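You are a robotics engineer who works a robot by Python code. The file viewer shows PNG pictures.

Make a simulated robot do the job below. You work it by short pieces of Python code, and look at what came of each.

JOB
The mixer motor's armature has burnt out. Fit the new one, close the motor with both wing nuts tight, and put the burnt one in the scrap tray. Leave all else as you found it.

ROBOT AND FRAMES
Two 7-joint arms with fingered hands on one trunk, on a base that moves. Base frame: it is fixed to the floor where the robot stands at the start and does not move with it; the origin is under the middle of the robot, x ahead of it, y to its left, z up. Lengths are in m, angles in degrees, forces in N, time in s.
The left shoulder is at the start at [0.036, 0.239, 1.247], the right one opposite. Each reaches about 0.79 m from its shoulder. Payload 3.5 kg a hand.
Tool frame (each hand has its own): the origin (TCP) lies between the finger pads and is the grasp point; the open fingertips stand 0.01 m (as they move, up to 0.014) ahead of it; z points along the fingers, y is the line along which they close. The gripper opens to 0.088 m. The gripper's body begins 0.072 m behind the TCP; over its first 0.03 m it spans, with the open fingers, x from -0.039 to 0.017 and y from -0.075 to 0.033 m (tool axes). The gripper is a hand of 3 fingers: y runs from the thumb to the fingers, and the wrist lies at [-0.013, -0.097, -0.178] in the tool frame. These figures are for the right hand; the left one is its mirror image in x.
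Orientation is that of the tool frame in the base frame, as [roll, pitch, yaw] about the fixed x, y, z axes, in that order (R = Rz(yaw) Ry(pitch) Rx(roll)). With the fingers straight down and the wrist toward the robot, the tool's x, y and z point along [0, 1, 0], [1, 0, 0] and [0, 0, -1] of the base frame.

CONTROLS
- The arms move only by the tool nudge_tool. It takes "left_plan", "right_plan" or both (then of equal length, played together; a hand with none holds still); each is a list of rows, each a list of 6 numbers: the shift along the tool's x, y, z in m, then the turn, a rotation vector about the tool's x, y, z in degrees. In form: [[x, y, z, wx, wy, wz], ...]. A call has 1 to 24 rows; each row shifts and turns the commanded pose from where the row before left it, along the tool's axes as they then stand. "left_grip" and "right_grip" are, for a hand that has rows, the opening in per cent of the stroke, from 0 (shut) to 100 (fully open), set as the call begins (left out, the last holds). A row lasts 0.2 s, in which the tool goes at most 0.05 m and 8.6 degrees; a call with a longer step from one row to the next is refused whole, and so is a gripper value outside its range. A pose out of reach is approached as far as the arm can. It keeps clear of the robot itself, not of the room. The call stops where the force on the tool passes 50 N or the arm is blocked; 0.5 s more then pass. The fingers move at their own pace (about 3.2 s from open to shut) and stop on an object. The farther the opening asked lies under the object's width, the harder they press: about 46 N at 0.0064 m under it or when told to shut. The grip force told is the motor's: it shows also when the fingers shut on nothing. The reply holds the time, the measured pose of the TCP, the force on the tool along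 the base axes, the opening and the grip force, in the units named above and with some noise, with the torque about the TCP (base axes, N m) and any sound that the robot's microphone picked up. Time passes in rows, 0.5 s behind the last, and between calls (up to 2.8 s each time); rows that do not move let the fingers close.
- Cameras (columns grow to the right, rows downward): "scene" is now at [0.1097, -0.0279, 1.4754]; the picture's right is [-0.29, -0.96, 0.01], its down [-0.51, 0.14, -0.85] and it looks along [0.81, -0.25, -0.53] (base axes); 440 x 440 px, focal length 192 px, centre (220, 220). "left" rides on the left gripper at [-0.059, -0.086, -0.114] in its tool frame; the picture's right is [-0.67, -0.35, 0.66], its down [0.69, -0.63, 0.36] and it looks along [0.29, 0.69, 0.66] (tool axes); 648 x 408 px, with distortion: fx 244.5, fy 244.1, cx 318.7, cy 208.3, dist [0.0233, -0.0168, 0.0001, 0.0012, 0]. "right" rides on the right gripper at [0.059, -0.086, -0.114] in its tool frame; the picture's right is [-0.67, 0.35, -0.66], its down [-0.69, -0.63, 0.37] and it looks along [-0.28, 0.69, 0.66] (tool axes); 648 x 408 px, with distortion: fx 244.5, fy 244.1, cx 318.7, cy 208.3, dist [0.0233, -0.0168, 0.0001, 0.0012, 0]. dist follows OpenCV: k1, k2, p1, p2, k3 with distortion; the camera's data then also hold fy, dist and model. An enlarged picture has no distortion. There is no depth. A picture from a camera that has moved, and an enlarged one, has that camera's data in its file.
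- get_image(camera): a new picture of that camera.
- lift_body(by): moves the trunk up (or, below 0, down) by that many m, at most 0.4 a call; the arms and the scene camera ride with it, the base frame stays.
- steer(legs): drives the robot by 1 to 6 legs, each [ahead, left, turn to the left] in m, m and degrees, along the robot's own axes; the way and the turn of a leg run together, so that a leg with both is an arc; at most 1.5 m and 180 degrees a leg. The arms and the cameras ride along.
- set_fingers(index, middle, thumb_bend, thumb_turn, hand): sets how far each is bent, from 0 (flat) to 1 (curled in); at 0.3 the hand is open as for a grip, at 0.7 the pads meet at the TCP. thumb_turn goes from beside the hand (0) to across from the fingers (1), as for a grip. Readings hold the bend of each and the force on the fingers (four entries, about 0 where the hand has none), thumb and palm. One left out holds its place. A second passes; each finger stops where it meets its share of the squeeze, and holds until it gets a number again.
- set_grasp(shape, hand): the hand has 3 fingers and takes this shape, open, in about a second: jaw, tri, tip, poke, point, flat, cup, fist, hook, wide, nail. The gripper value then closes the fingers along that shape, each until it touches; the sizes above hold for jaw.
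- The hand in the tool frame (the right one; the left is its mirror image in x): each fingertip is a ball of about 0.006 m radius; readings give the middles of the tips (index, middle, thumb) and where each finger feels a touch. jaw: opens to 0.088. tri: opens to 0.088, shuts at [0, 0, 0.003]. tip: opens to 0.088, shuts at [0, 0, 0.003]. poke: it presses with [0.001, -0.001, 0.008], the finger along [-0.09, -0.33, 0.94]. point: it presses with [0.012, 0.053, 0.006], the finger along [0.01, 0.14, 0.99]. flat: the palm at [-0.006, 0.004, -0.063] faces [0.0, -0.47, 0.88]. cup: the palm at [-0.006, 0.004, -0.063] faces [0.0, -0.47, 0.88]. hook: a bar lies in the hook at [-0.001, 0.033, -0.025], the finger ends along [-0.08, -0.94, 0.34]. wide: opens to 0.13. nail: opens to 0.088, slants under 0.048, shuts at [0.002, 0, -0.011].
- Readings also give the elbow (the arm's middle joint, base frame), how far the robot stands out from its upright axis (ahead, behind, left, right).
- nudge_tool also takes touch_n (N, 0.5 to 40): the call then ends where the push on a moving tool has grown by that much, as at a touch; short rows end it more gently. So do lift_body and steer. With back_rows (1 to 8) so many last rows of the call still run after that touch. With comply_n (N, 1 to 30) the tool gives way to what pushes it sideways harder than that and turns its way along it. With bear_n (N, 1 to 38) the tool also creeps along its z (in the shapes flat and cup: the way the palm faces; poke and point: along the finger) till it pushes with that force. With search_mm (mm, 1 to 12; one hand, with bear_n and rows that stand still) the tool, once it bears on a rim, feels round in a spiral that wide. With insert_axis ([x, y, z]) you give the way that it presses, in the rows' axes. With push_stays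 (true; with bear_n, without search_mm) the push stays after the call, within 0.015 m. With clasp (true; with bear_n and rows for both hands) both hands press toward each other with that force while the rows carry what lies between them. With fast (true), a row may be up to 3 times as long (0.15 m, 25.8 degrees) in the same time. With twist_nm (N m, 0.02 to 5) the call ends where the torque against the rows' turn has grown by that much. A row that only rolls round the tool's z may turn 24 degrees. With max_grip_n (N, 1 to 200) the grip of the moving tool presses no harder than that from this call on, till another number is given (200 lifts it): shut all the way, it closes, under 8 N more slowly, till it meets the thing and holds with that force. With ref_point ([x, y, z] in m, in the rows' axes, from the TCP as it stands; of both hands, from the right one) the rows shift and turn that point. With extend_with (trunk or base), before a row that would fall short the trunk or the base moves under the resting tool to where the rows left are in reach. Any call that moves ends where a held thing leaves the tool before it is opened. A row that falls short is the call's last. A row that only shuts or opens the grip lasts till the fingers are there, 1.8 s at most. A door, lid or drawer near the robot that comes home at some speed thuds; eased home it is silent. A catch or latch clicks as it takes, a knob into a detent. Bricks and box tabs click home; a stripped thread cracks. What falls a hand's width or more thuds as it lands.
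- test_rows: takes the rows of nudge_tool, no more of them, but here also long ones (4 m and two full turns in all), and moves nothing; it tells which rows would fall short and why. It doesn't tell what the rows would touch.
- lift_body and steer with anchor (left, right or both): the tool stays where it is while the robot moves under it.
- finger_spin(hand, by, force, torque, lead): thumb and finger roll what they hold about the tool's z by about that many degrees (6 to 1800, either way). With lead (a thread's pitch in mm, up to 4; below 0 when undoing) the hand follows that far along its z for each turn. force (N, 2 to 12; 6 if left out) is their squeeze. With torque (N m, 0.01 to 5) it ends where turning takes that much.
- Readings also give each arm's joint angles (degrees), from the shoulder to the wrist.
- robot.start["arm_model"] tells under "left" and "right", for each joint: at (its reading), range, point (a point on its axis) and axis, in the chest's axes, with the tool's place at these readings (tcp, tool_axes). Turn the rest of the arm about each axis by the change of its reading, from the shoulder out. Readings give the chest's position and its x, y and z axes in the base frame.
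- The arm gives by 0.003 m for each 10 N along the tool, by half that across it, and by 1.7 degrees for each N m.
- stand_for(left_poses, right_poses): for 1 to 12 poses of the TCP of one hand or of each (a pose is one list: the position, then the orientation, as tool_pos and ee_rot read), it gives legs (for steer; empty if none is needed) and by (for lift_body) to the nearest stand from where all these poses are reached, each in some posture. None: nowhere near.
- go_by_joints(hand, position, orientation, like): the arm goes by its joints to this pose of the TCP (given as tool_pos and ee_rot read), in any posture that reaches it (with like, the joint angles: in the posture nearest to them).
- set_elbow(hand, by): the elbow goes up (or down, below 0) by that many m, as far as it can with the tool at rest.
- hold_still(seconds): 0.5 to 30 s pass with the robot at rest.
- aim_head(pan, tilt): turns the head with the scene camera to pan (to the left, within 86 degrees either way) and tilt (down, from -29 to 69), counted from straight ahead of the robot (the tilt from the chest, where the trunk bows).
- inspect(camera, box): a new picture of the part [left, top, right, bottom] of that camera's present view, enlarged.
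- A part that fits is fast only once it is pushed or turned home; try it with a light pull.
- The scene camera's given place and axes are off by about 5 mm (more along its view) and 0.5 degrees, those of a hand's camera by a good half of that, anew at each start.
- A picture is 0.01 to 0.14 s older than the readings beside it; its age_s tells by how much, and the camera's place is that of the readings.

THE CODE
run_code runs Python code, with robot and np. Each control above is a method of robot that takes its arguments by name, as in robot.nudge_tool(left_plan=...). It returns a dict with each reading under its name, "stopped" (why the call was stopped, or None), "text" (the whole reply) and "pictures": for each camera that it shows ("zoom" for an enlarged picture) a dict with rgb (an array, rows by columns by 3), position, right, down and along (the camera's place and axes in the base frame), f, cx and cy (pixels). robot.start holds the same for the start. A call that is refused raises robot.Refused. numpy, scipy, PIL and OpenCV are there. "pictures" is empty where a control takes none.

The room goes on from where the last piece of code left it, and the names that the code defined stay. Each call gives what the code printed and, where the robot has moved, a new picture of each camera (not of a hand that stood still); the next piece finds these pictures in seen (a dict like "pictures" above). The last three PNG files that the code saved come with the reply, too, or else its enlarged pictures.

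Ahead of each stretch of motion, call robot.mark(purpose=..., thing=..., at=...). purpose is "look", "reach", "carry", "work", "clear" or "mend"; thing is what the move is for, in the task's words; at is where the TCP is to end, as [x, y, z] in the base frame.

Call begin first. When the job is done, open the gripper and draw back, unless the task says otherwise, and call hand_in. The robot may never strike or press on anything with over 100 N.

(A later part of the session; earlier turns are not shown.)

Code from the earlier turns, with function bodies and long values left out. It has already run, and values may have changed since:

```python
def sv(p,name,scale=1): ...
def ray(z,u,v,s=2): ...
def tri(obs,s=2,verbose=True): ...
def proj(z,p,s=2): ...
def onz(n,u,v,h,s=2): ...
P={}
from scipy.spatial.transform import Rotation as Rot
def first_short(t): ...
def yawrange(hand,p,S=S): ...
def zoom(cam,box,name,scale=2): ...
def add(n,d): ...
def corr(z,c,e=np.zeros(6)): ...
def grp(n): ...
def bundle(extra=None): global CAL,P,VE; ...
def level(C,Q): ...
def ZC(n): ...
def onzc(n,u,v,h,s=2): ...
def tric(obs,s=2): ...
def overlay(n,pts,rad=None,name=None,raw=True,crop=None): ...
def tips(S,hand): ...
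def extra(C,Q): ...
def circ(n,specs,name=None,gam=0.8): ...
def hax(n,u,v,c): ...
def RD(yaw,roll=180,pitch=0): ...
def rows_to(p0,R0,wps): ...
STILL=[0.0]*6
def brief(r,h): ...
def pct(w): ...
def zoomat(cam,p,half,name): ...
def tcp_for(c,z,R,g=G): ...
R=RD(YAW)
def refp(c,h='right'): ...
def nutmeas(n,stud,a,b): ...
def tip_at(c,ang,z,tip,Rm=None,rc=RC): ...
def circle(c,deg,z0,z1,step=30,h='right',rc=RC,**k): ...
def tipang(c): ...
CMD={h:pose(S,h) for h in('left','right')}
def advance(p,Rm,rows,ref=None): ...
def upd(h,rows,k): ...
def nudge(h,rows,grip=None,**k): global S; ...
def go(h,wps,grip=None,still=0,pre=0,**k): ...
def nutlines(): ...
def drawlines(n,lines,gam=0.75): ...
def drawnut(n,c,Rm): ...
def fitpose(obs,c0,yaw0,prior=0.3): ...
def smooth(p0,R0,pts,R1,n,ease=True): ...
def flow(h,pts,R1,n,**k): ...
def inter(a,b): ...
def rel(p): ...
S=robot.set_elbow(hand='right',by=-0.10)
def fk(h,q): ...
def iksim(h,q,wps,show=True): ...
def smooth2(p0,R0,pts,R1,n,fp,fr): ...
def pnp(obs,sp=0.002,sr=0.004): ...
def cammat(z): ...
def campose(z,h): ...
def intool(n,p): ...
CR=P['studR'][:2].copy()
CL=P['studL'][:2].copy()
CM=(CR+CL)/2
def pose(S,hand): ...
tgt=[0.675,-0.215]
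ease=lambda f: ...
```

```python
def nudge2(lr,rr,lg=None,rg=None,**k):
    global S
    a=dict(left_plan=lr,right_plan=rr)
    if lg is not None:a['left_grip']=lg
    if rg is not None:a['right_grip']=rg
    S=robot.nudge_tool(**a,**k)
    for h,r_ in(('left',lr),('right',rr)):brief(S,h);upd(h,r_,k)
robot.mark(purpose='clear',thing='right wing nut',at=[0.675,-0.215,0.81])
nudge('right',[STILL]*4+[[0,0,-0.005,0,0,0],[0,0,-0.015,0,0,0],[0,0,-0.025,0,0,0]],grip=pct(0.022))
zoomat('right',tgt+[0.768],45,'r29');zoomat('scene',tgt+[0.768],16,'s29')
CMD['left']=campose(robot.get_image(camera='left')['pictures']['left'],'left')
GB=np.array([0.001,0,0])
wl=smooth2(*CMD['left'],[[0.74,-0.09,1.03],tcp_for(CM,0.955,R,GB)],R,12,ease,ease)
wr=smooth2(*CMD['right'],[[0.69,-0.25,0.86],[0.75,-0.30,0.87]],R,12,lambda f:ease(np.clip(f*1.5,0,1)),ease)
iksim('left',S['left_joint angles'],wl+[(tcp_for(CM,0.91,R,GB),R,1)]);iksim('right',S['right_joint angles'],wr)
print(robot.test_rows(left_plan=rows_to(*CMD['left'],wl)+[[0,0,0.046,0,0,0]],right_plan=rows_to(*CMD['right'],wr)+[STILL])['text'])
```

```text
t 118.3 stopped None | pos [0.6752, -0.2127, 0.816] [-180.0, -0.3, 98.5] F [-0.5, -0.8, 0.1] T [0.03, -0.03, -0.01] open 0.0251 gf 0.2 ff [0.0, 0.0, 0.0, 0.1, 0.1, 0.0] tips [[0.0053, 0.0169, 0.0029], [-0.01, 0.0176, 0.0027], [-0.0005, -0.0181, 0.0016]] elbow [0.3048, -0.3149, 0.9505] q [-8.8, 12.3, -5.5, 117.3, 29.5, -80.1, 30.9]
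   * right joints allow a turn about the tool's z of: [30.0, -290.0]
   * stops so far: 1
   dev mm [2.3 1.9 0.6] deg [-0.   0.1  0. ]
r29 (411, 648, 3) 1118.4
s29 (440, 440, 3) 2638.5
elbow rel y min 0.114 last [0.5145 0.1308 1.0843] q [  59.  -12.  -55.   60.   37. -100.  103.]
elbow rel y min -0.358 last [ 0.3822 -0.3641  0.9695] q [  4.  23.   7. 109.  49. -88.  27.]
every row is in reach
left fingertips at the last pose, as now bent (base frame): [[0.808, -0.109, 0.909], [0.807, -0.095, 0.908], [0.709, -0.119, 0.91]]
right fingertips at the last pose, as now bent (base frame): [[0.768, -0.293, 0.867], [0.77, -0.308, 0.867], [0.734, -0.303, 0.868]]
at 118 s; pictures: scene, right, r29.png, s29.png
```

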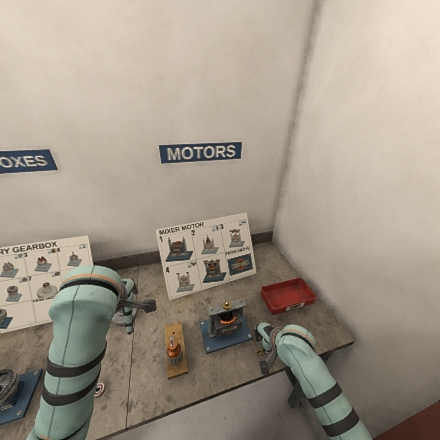

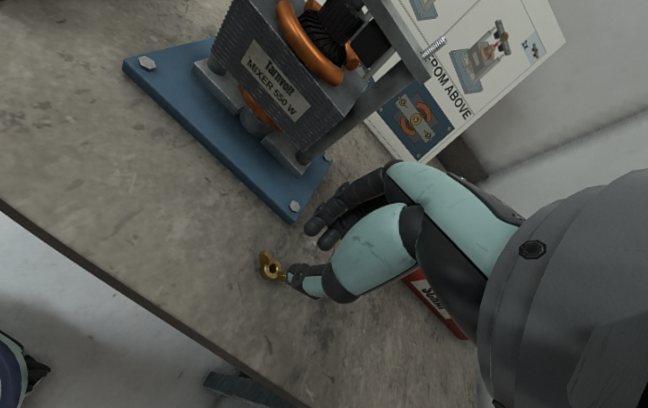

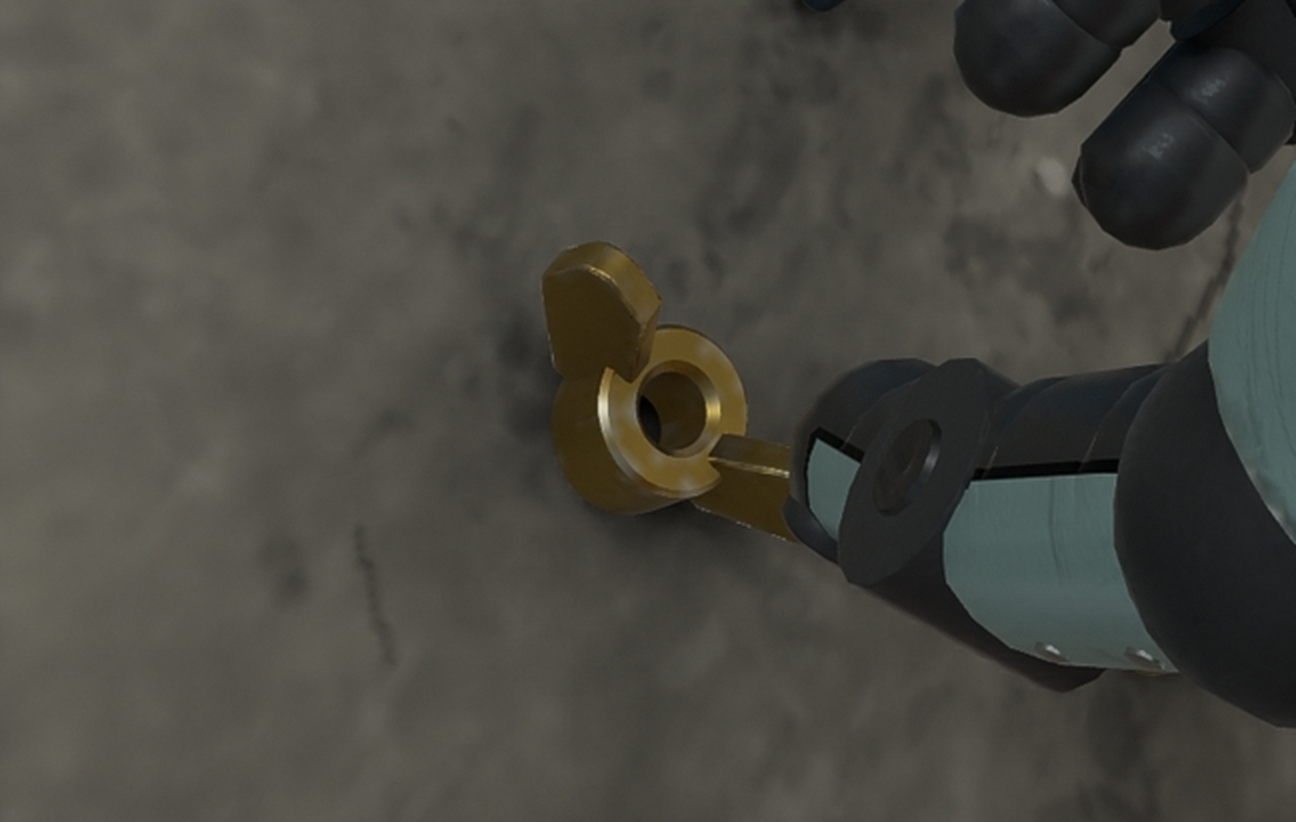

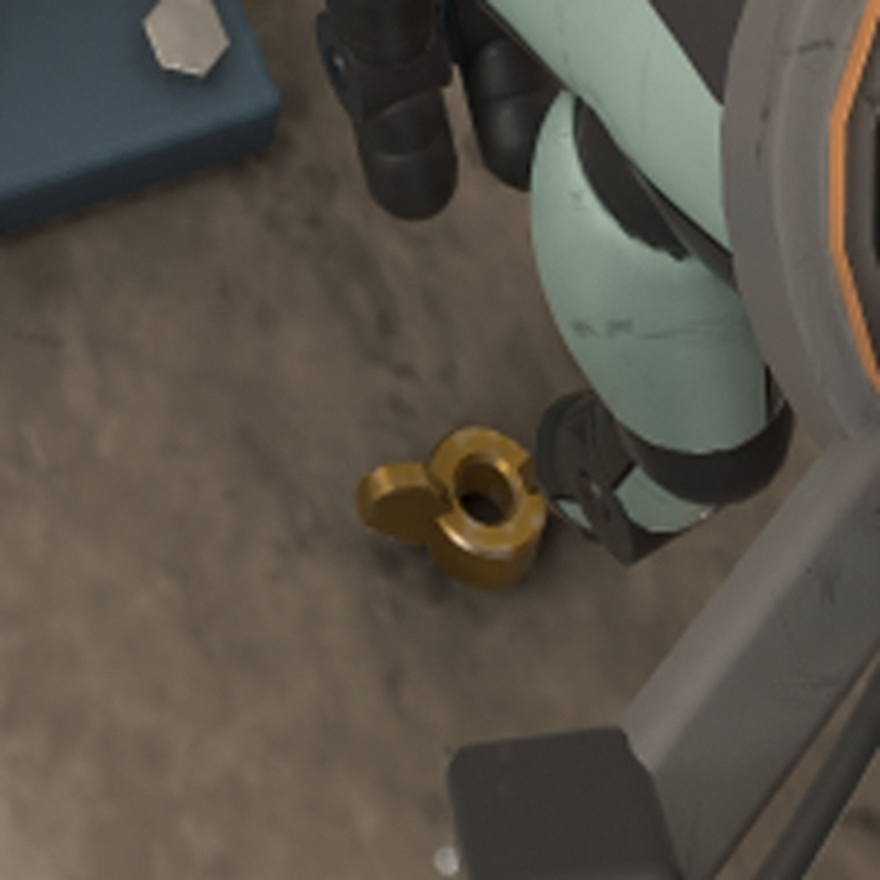

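```python
NB=onzc('r29',674,410,0.7695);print(NB,onzc('s29',485,490,0.7695))
d=onzc('r29',638,372,NB[2])-onzc('r29',716,446,NB[2]);print(np.degrees(np.arctan2(d[1],d[0])))
t=robot.test_rows(left_plan=rows_to(*CMD['left'],wl)+[[0,0,0.046,0,0,0]])['text'];print(t)
if t.startswith('every'):
    robot.mark(purpose='reach',thing='motor bridge',at=list(tcp_for(CM,0.91,R,GB)))
    go('left',wl,grip=pct(0.038))
    zoomat('left',P['shaft']-[0,0,0.03],105,'l30');zoomat('right',P['shaft']-[0,0.02,0.03],75,'r30');zoomat('scene',P['shaft'],22,'s30')
    overlay('l30',tips(S,'left')+[P[k] for k in('studR','studL','shaft','statFR','statFL','boltFR')],[.0052,.0052,.0062]+[.002]*6,raw=False)
```

```text
[ 0.6753 -0.2165  0.7695] [ 0.6747 -0.2158  0.7695]
94.9315247253127
every row is in reach
left fingertips at the last pose, as now bent (base frame): [[0.808, -0.109, 0.909], [0.807, -0.095, 0.908], [0.709, -0.119, 0.91]]
t 121.8 stopped None | pos [0.76, -0.1111, 0.9565] [-180.0, -0.2, 98.5] F [0.7, -1.2, -0.1] T [0.03, 0.01, 0.01] open 0.0373 gf 0.0 ff [0.0, 0.0, 0.0, 0.0, 0.1, 0.0] tips [[-0.0046, 0.0245, 0.0032], [0.0092, 0.0254, 0.0032], [0.0, -0.025, 0.0031]] elbow [0.5566, 0.1562, 1.1447] q [74.1, -3.6, -68.4, 68.2, 60.6, -104.8, 116.8]
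   * left joints allow a turn about the tool's z of: [120.0, -20.0]
   * stops so far: 1
   dev mm [-0.9  2.2  1.5] deg [-0.   0.2  0.1]
l30 (411, 648, 3) 480.1
r30 (411, 648, 3) 1065.0
s30 (440, 440, 3) 1918.9
at 122 s; pictures: scene, left, r30.png, s30.png, o_l30.png
```

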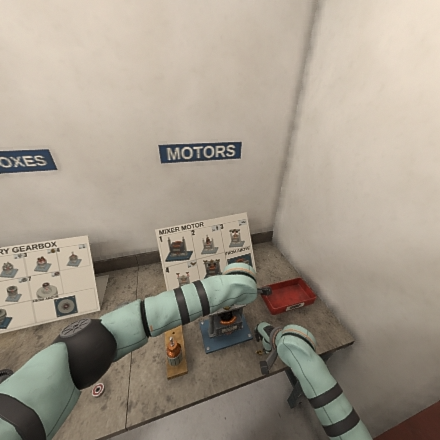

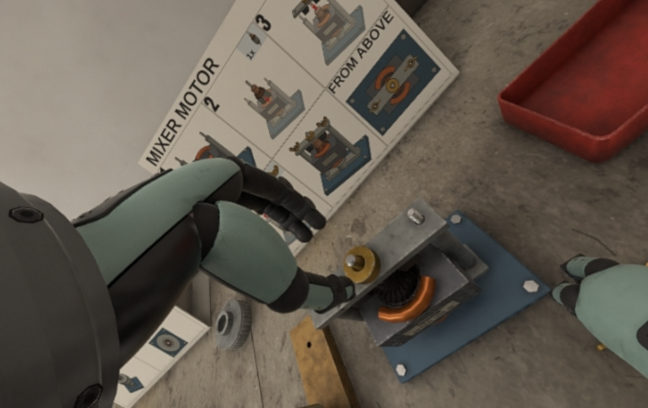

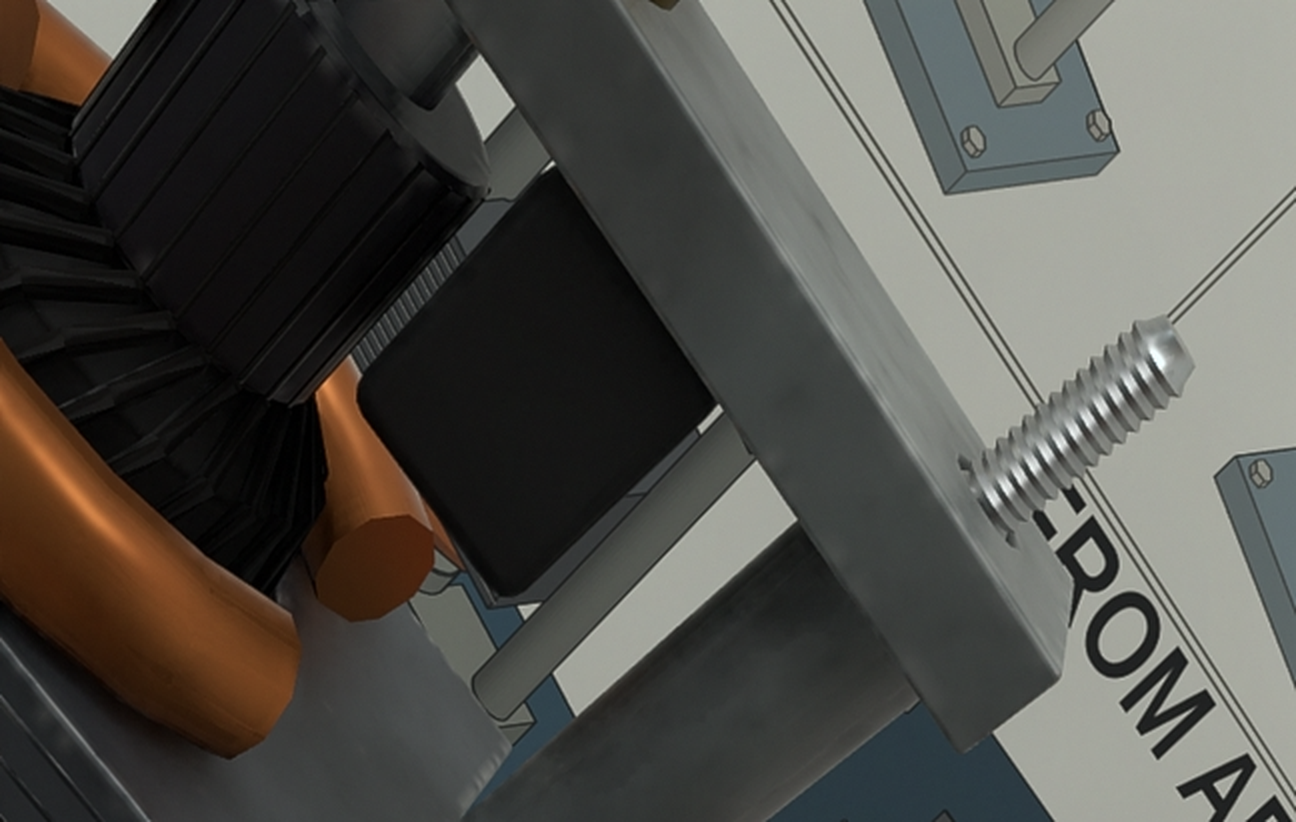

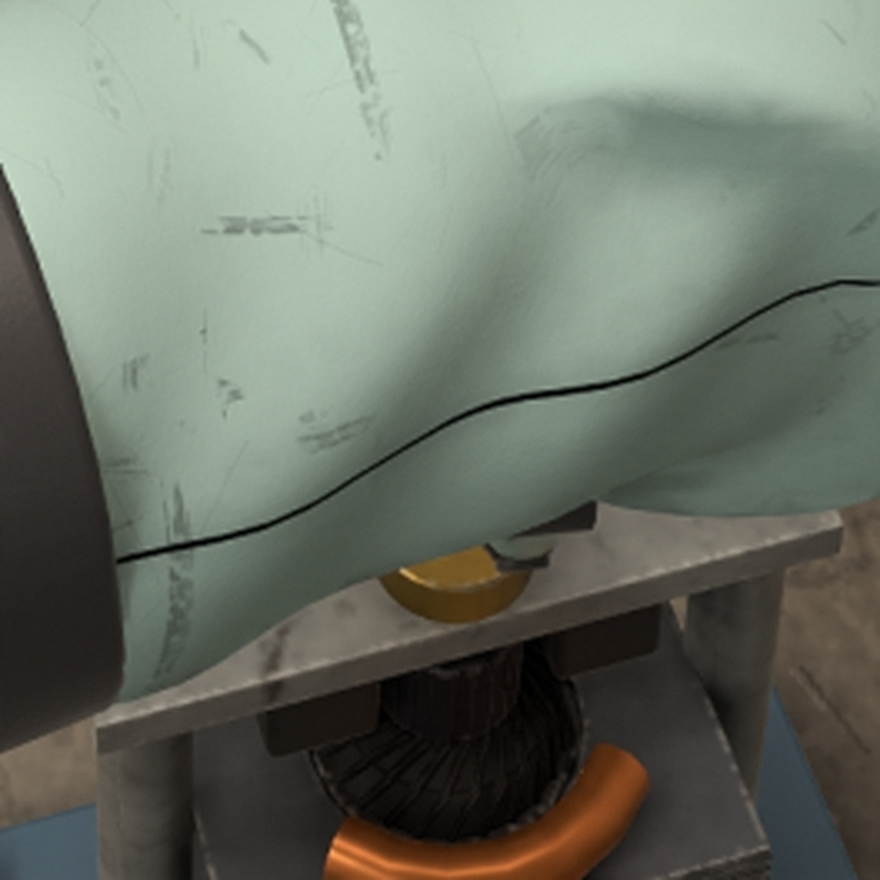

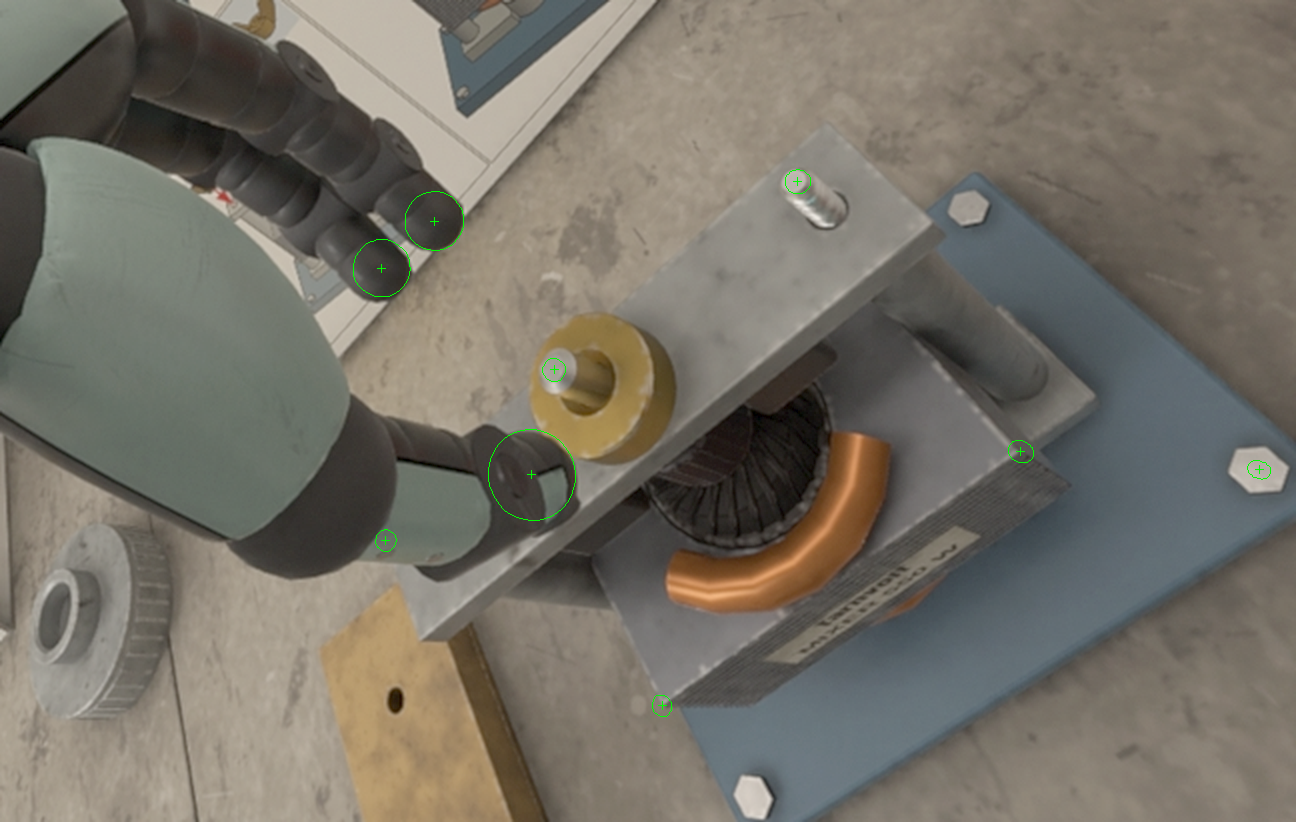

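```python
print(hax('r30',1062,676,P['brFRtop']),hax('r30',964,750,P['brFRtop']),hax('r30',1181,341,P['studR']))
print('comm',hax('r30',487,193,CM),hax('r30',303,401,CM))
go('left',[(tcp_for(CM,0.925,R,GB),R,3),(tcp_for(CM,0.9093,R,GB),R,3)])
print(pose(S,'left')[0],tips(S,'left'))
zoom('right',[290,0,450,130],'r31');zoomat('left',P['shaft']-[0,0,0.02],60,'l31')
```

```text
(np.float64(0.9108), array([0.    , 0.0007])) (np.float64(0.9034), array([0.    , 0.0007])) (np.float64(0.9251), array([-0.    ,  0.0009]))
comm (np.float64(0.8955), array([ 0.0027, -0.0109])) (np.float64(0.8769), array([ 0.0027, -0.0109]))
t 123.4 stopped None | pos [0.7593, -0.1123, 0.9112] [-179.9, -0.2, 98.5] F [1.1, 0.3, 0.4] T [0.03, 0.01, -0.02] open 0.0373 gf 0.0 ff [0.1, 0.1, 0.0, 0.0, 0.1, 0.0] tips [[-0.0046, 0.0245, 0.0032], [0.0092, 0.0254, 0.0032], [0.0, -0.025, 0.0031]] elbow [0.5597, 0.1471, 1.1588] q [78.6, -4.1, -82.5, 62.5, 63.7, -91.3, 119.4]
   * left joints allow a turn about the tool's z of: [110.0, -20.0]
   * stops so far: 1
   dev mm [-1.7  0.8  1.8] deg [0.1 0.2 0.1]
[ 0.7593 -0.1123  0.9112] [array([ 0.7842, -0.1132,  0.9079]), array([ 0.7831, -0.0994,  0.908 ]), array([ 0.7346, -0.116 ,  0.9081])]
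r31 (411, 648, 3) 776.8
l31 (411, 648, 3) 838.3
at 123 s; pictures: scene, left, r31.png, l31.png
```

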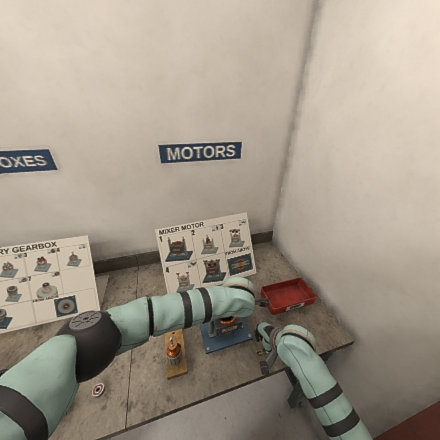

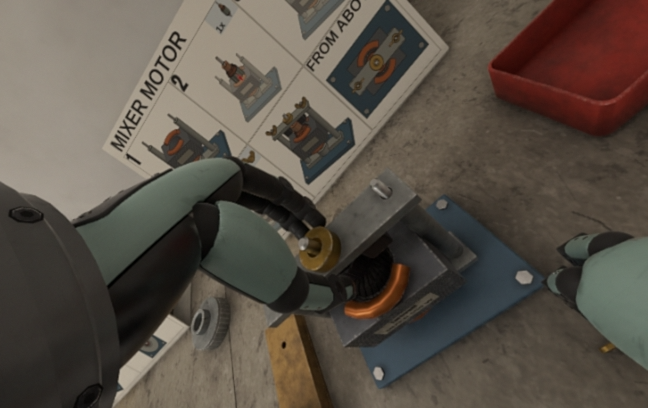

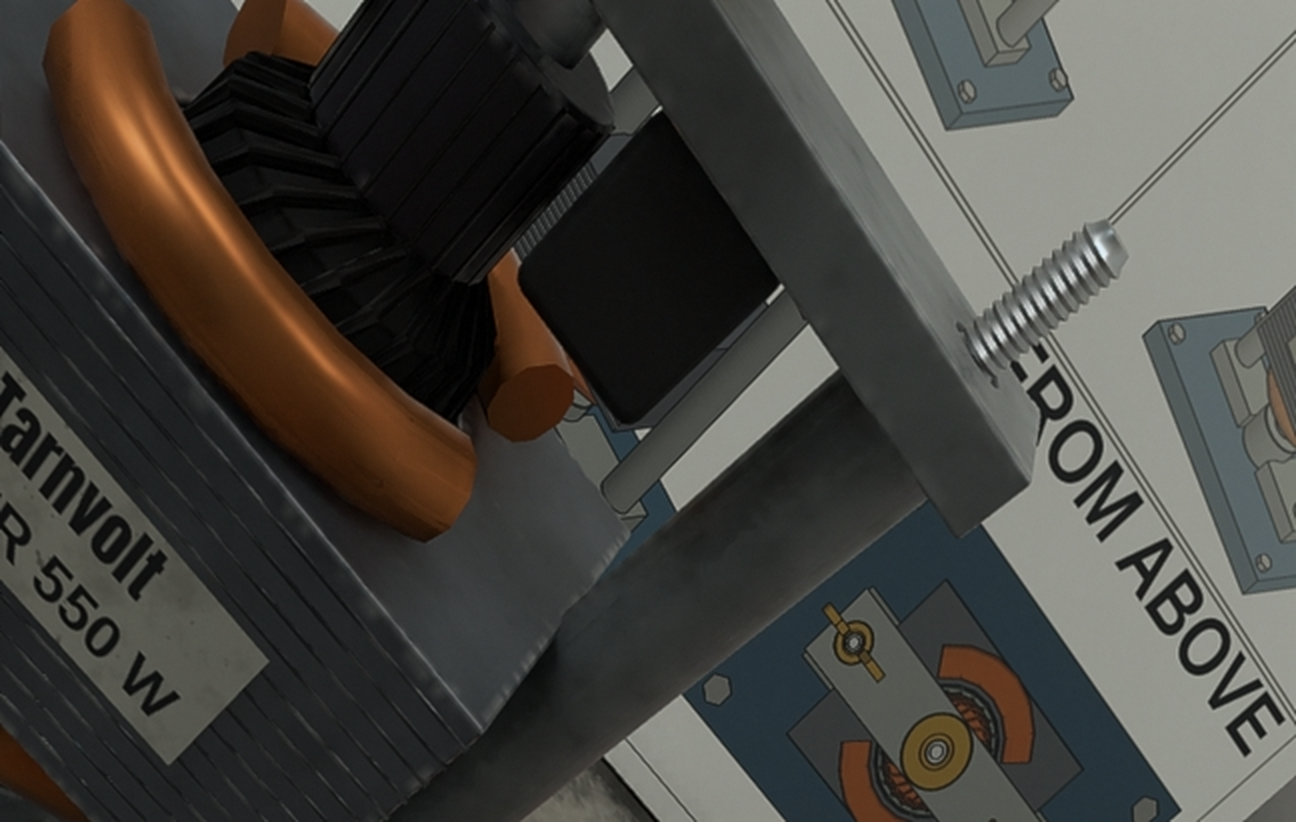

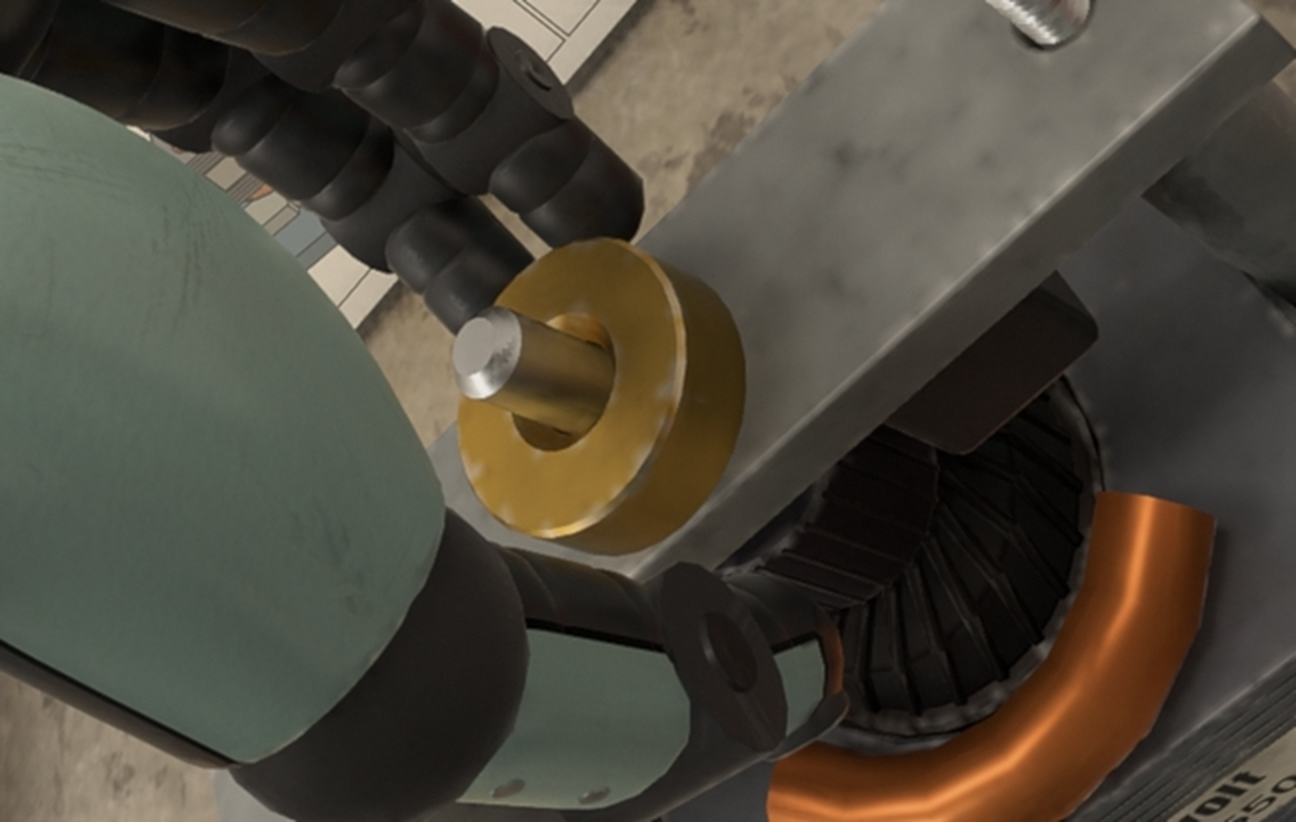

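```python
nudge('left',[[-0.0005,0.0012,0.001,0,0,0]]+[STILL]*5,grip=0,max_grip_n=18)
BG=pose(S,'left');BGcmd=CMD['left'];print(BG[0],S['left_touch'])
zoom('left',[255,160,435,340],'l32');zoom('right',[290,0,450,130],'r32')
robot.mark(purpose='carry',thing='motor bridge',at=[0.72,0.20,1.0])
nudge('left',[[0,0,-0.003,0,0,0]]*4+[[0,0,-0.005,0,0,0]]*5,touch_n=10)
zoom('left',[255,160,435,340],'l33');zoom('right',[290,0,450,130],'r33')
```

```text
t 124.8 stopped None | pos [0.7588, -0.1125, 0.9094] [-180.0, -0.2, 98.5] F [1.1, -0.1, 1.2] T [0.03, 0.01, 0.01] open 0.0225 gf 18.8 ff [10.6, 5.9, 0.1, 0.0, 15.9, 0.0] tips [[-0.005, 0.0167, 0.0037], [0.0096, 0.018, 0.003], [-0.0002, -0.0169, 0.0017]] elbow [0.5614, 0.148, 1.1632] q [79.6, -4.3, -84.2, 61.7, 64.6, -89.7, 119.6]
   * left_mean force: [0.39, 0.16, 0.09]
   * left_touch: [[-0.0054, 0.0136, 0.0023], [0.0105, 0.0137, 0.0033], [-0.0004, -0.0143, 0.003]]
   * right_mean force: [0.06, 0.16, -0.03]
   * left joints allow a turn about the tool's z of: [110.0, -20.0]
   * stops so far: 1
   dev mm [-2.9  0.7  0.2] deg [-0.   0.1  0.1]
[ 0.7588 -0.1125  0.9094] [[-0.0054, 0.0136, 0.0023], [0.0105, 0.0137, 0.0033], [-0.0004, -0.0143, 0.003]]
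l32 (411, 648, 3) 559.1
r32 (411, 648, 3) 776.8
t 127.0 stopped None | pos [0.7598, -0.1131, 0.9468] [-180.0, -0.1, 98.6] F [-0.9, 0.1, -1.5] T [0.0, 0.01, -0.01] open 0.0219 gf 17.8 ff [10.4, 5.8, 0.0, 0.1, 16.3, 0.0] tips [[-0.005, 0.0167, 0.0037], [0.0096, 0.018, 0.003], [0.0002, -0.018, 0.0019]] elbow [0.5744, 0.1507, 1.1929] q [85.5, -1.3, -84.6, 66.9, 71.7, -92.6, 122.5]
   * left_touch: [[-0.0049, 0.0139, 0.0027], [0.0104, 0.0144, 0.003], [-0.0006, -0.014, 0.0017]]
   * left joints allow a turn about the tool's z of: [110.0, -20.0]
   * stops so far: 1
   dev mm [-0.8 -0.1  1.4] deg [-0.  -0.  -0.1]
l33 (411, 648, 3) 559.1
r33 (411, 648, 3) 776.8
at 127 s; pictures: scene, left, r32.png, l33.png, r33.png
```

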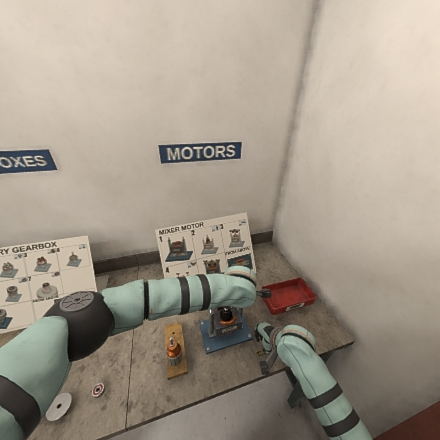

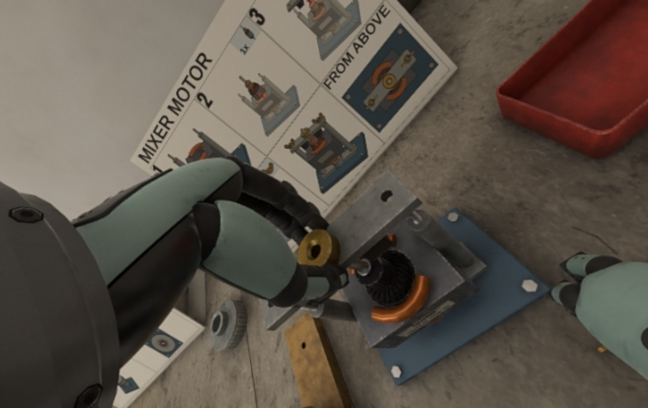

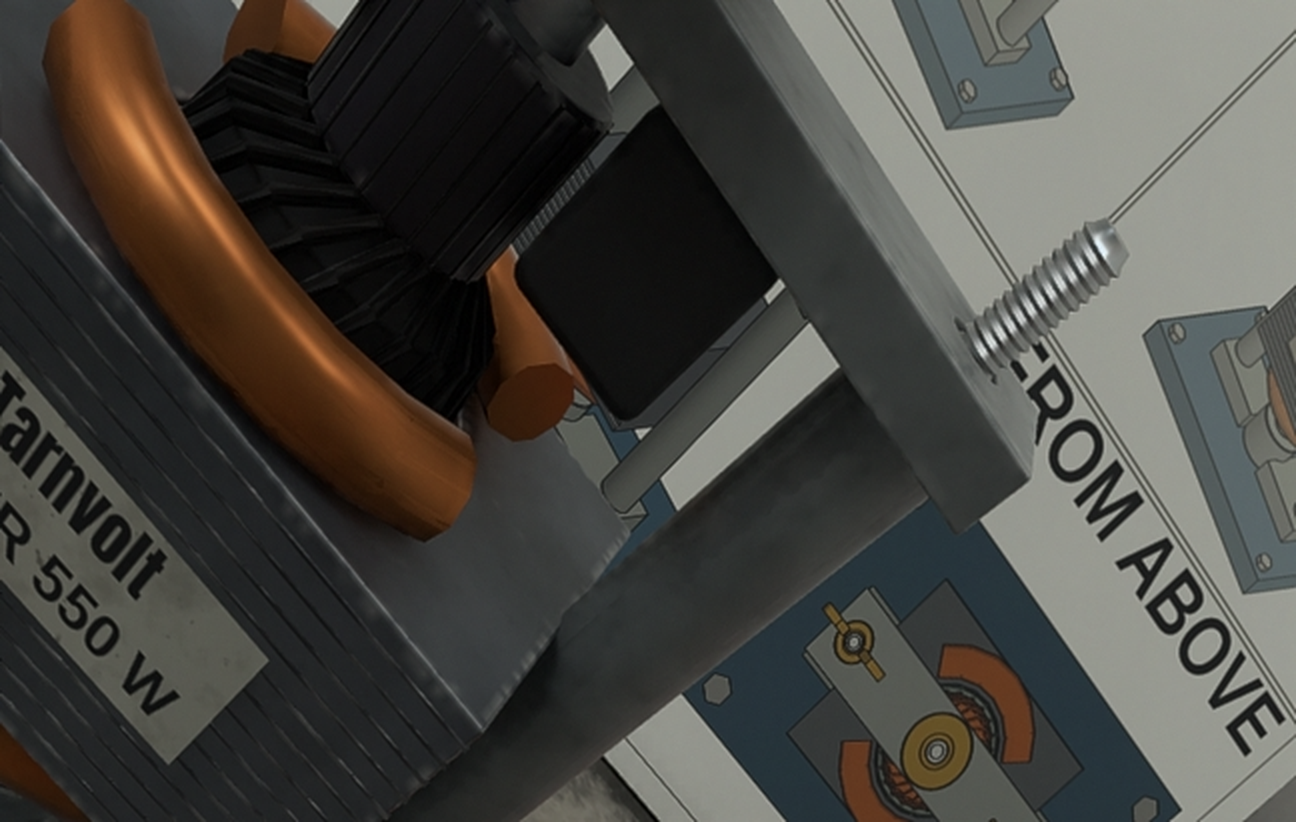

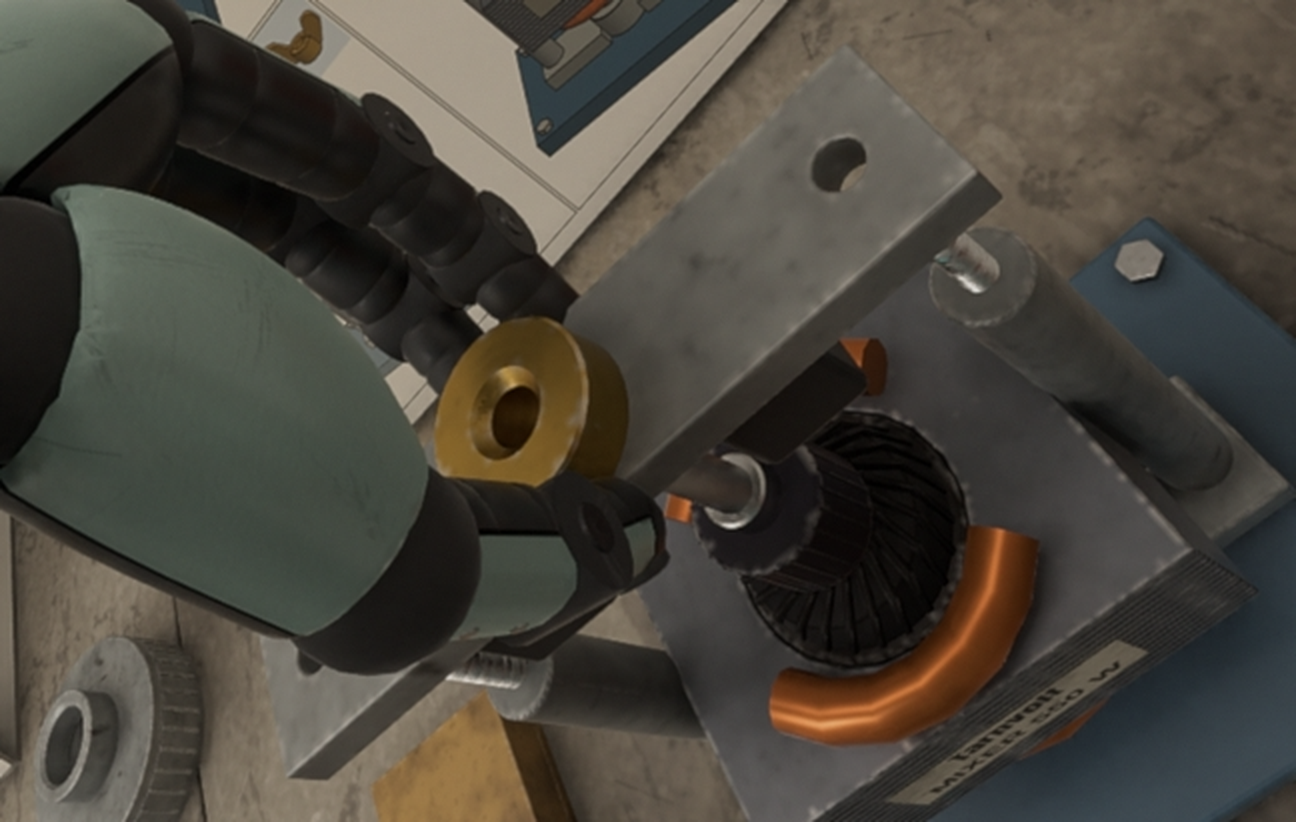

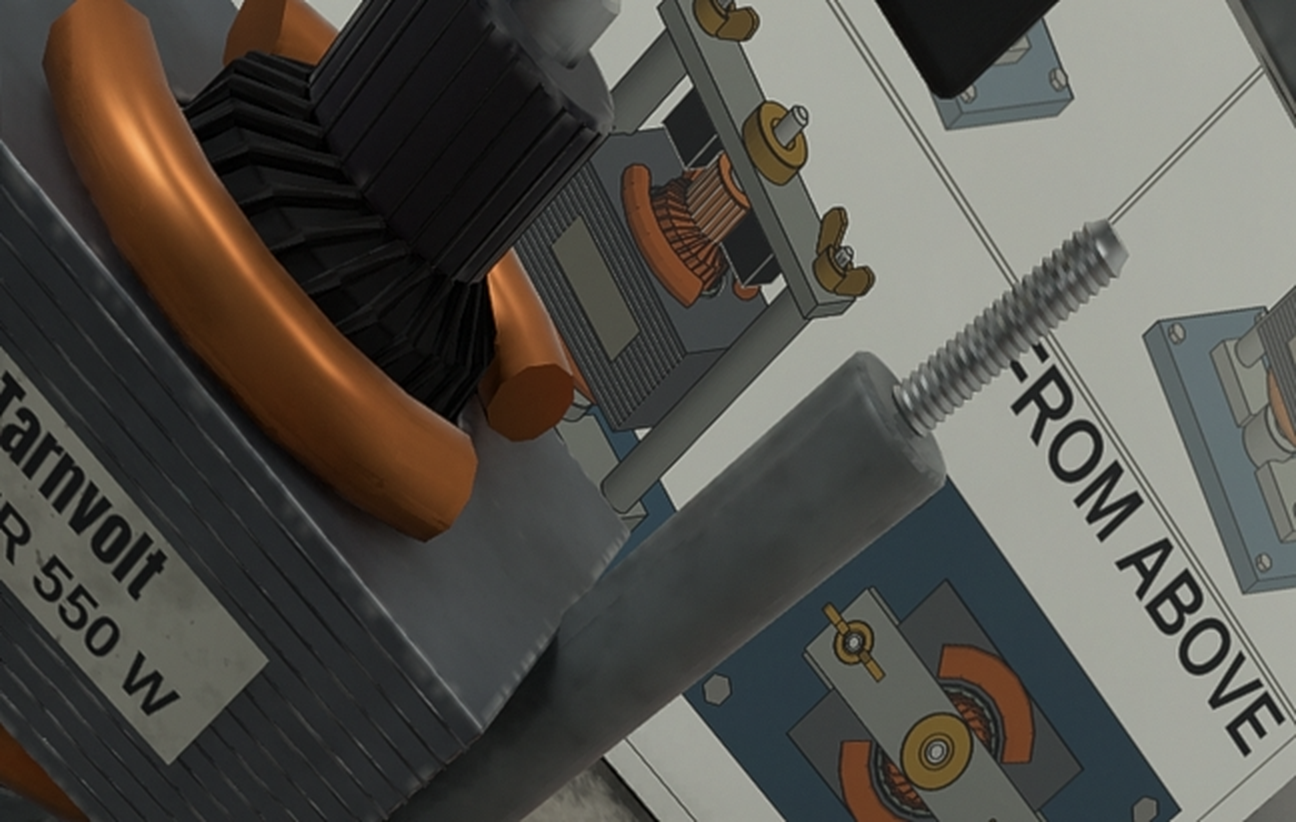

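```python
for k,o in {'trBL':[('s3',183,300),('s22',126,310),('r3',513,159)],'trBR':[('s3',555,201),('s22',602,197)]}.items():print(k,tric(o))
for uv in[(126,310),(602,197),(808,440)]:print(onzc('s22',*uv,0.803))
print(onzc('s3',285,448,0.803))
CN=(P['collar'][:2]+P['newtop'][:2])/2;dz=P['newtop'][2]-P['shaft'][2];print(CN,dz)
spec=[(CN,0.8955+dz,.012),(CN,0.877+dz,.012),(CN,0.862+dz,.023),(CN,0.812+dz,.023),(CN,0.782,.012)]
circ('r2',spec);circ('s2',spec)
EX=np.array([np.cos(np.radians(8.6)),np.sin(np.radians(8.6)),0]);EY=np.array([-EX[1],EX[0],0]);EZ=np.array([0,0,1.])
def lean(deg):return Rot.from_rotvec(-EX*np.radians(deg)).as_matrix()@R   # hand leans toward +y
GA=np.array([-0.001,0,0.0025]);RA=lean(-25);print(-RA[:,2])
def tcp3(p,Rm,g):return np.array(p)-Rm@g
pg=np.r_[CM,0.888]
w1=smooth2(*CMD['right'],[[0.68,-0.21,0.96],tcp3(pg+[0,0,0.09],RA,GA),tcp3(pg+[0,0,0.055],RA,GA)],RA,10,ease,ease)
w2=[(tcp3(pg,RA,GA),RA,1)]+[(tcp3(pg+[0,0,h],RA,GA),RA,1) for h in(0.05,0.1,0.16)]
w3=smooth2(w2[-1][0],RA,[[0.85,-0.40,1.06],[0.85,-0.40,0.86]],lean(20),12,ease,ease)+[([0.846,-0.372,0.797],lean(55),1)]
o=iksim('right',S['right_joint angles'],w1+w2+w3)
for (p,_,_),(q,e) in zip(w1+w2+w3,o):print(np.array(p),rel(e),q.round(0))
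```

```text
trBL (array([ 0.9003, -0.2923,  0.8071]), [np.float64(0.8), np.float64(0.4), np.float64(1.2)])
trBR (array([ 0.9308, -0.4844,  0.8024]), [np.float64(1.9), np.float64(1.9)])
[ 0.9039 -0.2944  0.803 ]
[ 0.9294 -0.4818  0.803 ]
[ 0.825  -0.4982  0.803 ]
[ 0.8028 -0.3066  0.803 ]
[0.6795 0.0577] -0.01132804585964775
[ 0.0632 -0.4179  0.9063]
elbow rel y min -0.379 last [ 0.4579 -0.3151  0.9767] q [ 19.  18. -10.  69. -24. -64.  31.]
[ 0.6745 -0.2133  0.8322] [-0.0065 -0.2995] [ -8.  12.  -4. 119.  33. -84.  32.]
[ 0.6763 -0.2118  0.8551] [ 0.0007 -0.3001] [ -7.  12.  -2. 123.  38. -89.  34.]
[ 0.6794 -0.2087  0.8824] [ 0.0132 -0.3001] [ -5.  12.   0. 126.  45. -96.  37.]
[ 0.6847 -0.203   0.9122] [ 0.0323 -0.2993] [  -1.   12.    3.  128.   52. -104.   42.]
[ 0.6938 -0.1927  0.9414] [ 0.0582 -0.2971] [   3.   11.    5.  129.   58. -112.   48.]
[ 0.7086 -0.1752  0.9639] [ 0.0873 -0.2915] [   9.   10.    5.  128.   62. -117.   53.]
[ 0.7274 -0.1525  0.9719] [ 0.11   -0.2814] [  13.    9.    5.  124.   62. -116.   55.]
[ 0.745  -0.1313  0.9717] [ 0.1253 -0.2715] [  16.    7.    4.  120.   60. -113.   55.]
[ 0.7577 -0.1159  0.9614] [ 0.1301 -0.2646] [  17.    6.    3.  116.   57. -108.   52.]
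[ 0.7607 -0.1123  0.9457] [ 0.1237 -0.2631] [  16.    6.    3.  113.   56. -103.   49.]
[ 0.7607 -0.1123  0.8907] [ 0.1016 -0.2623] [ 12.   5.   1. 106.  50. -89.  39.]
[ 0.7607 -0.1123  0.9407] [ 0.1214 -0.2627] [  15.    6.    3.  112.   55. -101.   48.]
[ 0.7607 -0.1123  0.9907] [ 0.1481 -0.2634] [  20.    6.    5.  117.   62. -114.   58.]
[ 0.7607 -0.1123  1.0507] [ 0.1872 -0.267 ] [  28.    8.    7.  120.   73. -130.   72.]
[ 0.7669 -0.1323  1.0511] [ 0.1905 -0.2788] [  29.   10.    8.  120.   75. -131.   71.]
[ 0.7752 -0.1591  1.0508] [ 0.1935 -0.294 ] [  29.   13.   10.  118.   76. -132.   68.]
[ 0.7852 -0.1912  1.0489] [ 0.1951 -0.3104] [  29.   16.   12.  116.   77. -133.   64.]
[ 0.7963 -0.2271  1.0443] [ 0.1947 -0.3265] [  29.   19.   15.  113.   76. -131.   58.]
[ 0.8081 -0.2651  1.0357] [ 0.1918 -0.3416] [  29.   22.   17.  110.   73. -128.   50.]
[ 0.8199 -0.303   1.0217] [ 0.1859 -0.3555] [  28.   25.   18.  106.   68. -122.   41.]
[ 0.8307 -0.3379  1.0007] [ 0.1769 -0.3675] [  26.   27.   18.  101.   62. -114.   32.]
[ 0.8395 -0.366   0.9727] [ 0.166  -0.3758] [  24.   28.   17.   97.   56. -104.   23.]
[ 0.8453 -0.385   0.9405] [ 0.1554 -0.3794] [ 22.  29.  15.  93.  49. -95.  17.]
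[ 0.8485 -0.3951  0.9086] [ 0.1467 -0.379 ] [ 20.  29.  12.  89.  43. -86.  13.]
[ 0.8497 -0.3992  0.8809] [ 0.1409 -0.3761] [ 19.  28.  10.  86.  37. -79.  11.]
[ 0.85 -0.4   0.86] [ 0.1376 -0.3727] [ 18.  28.   8.  83.  32. -74.  10.]
[ 0.846 -0.372  0.797] [ 0.1412 -0.3194] [ 19.  18. -10.  69. -24. -64.  31.]
at 127 s; pictures: c_r2.png, c_s2.png
```

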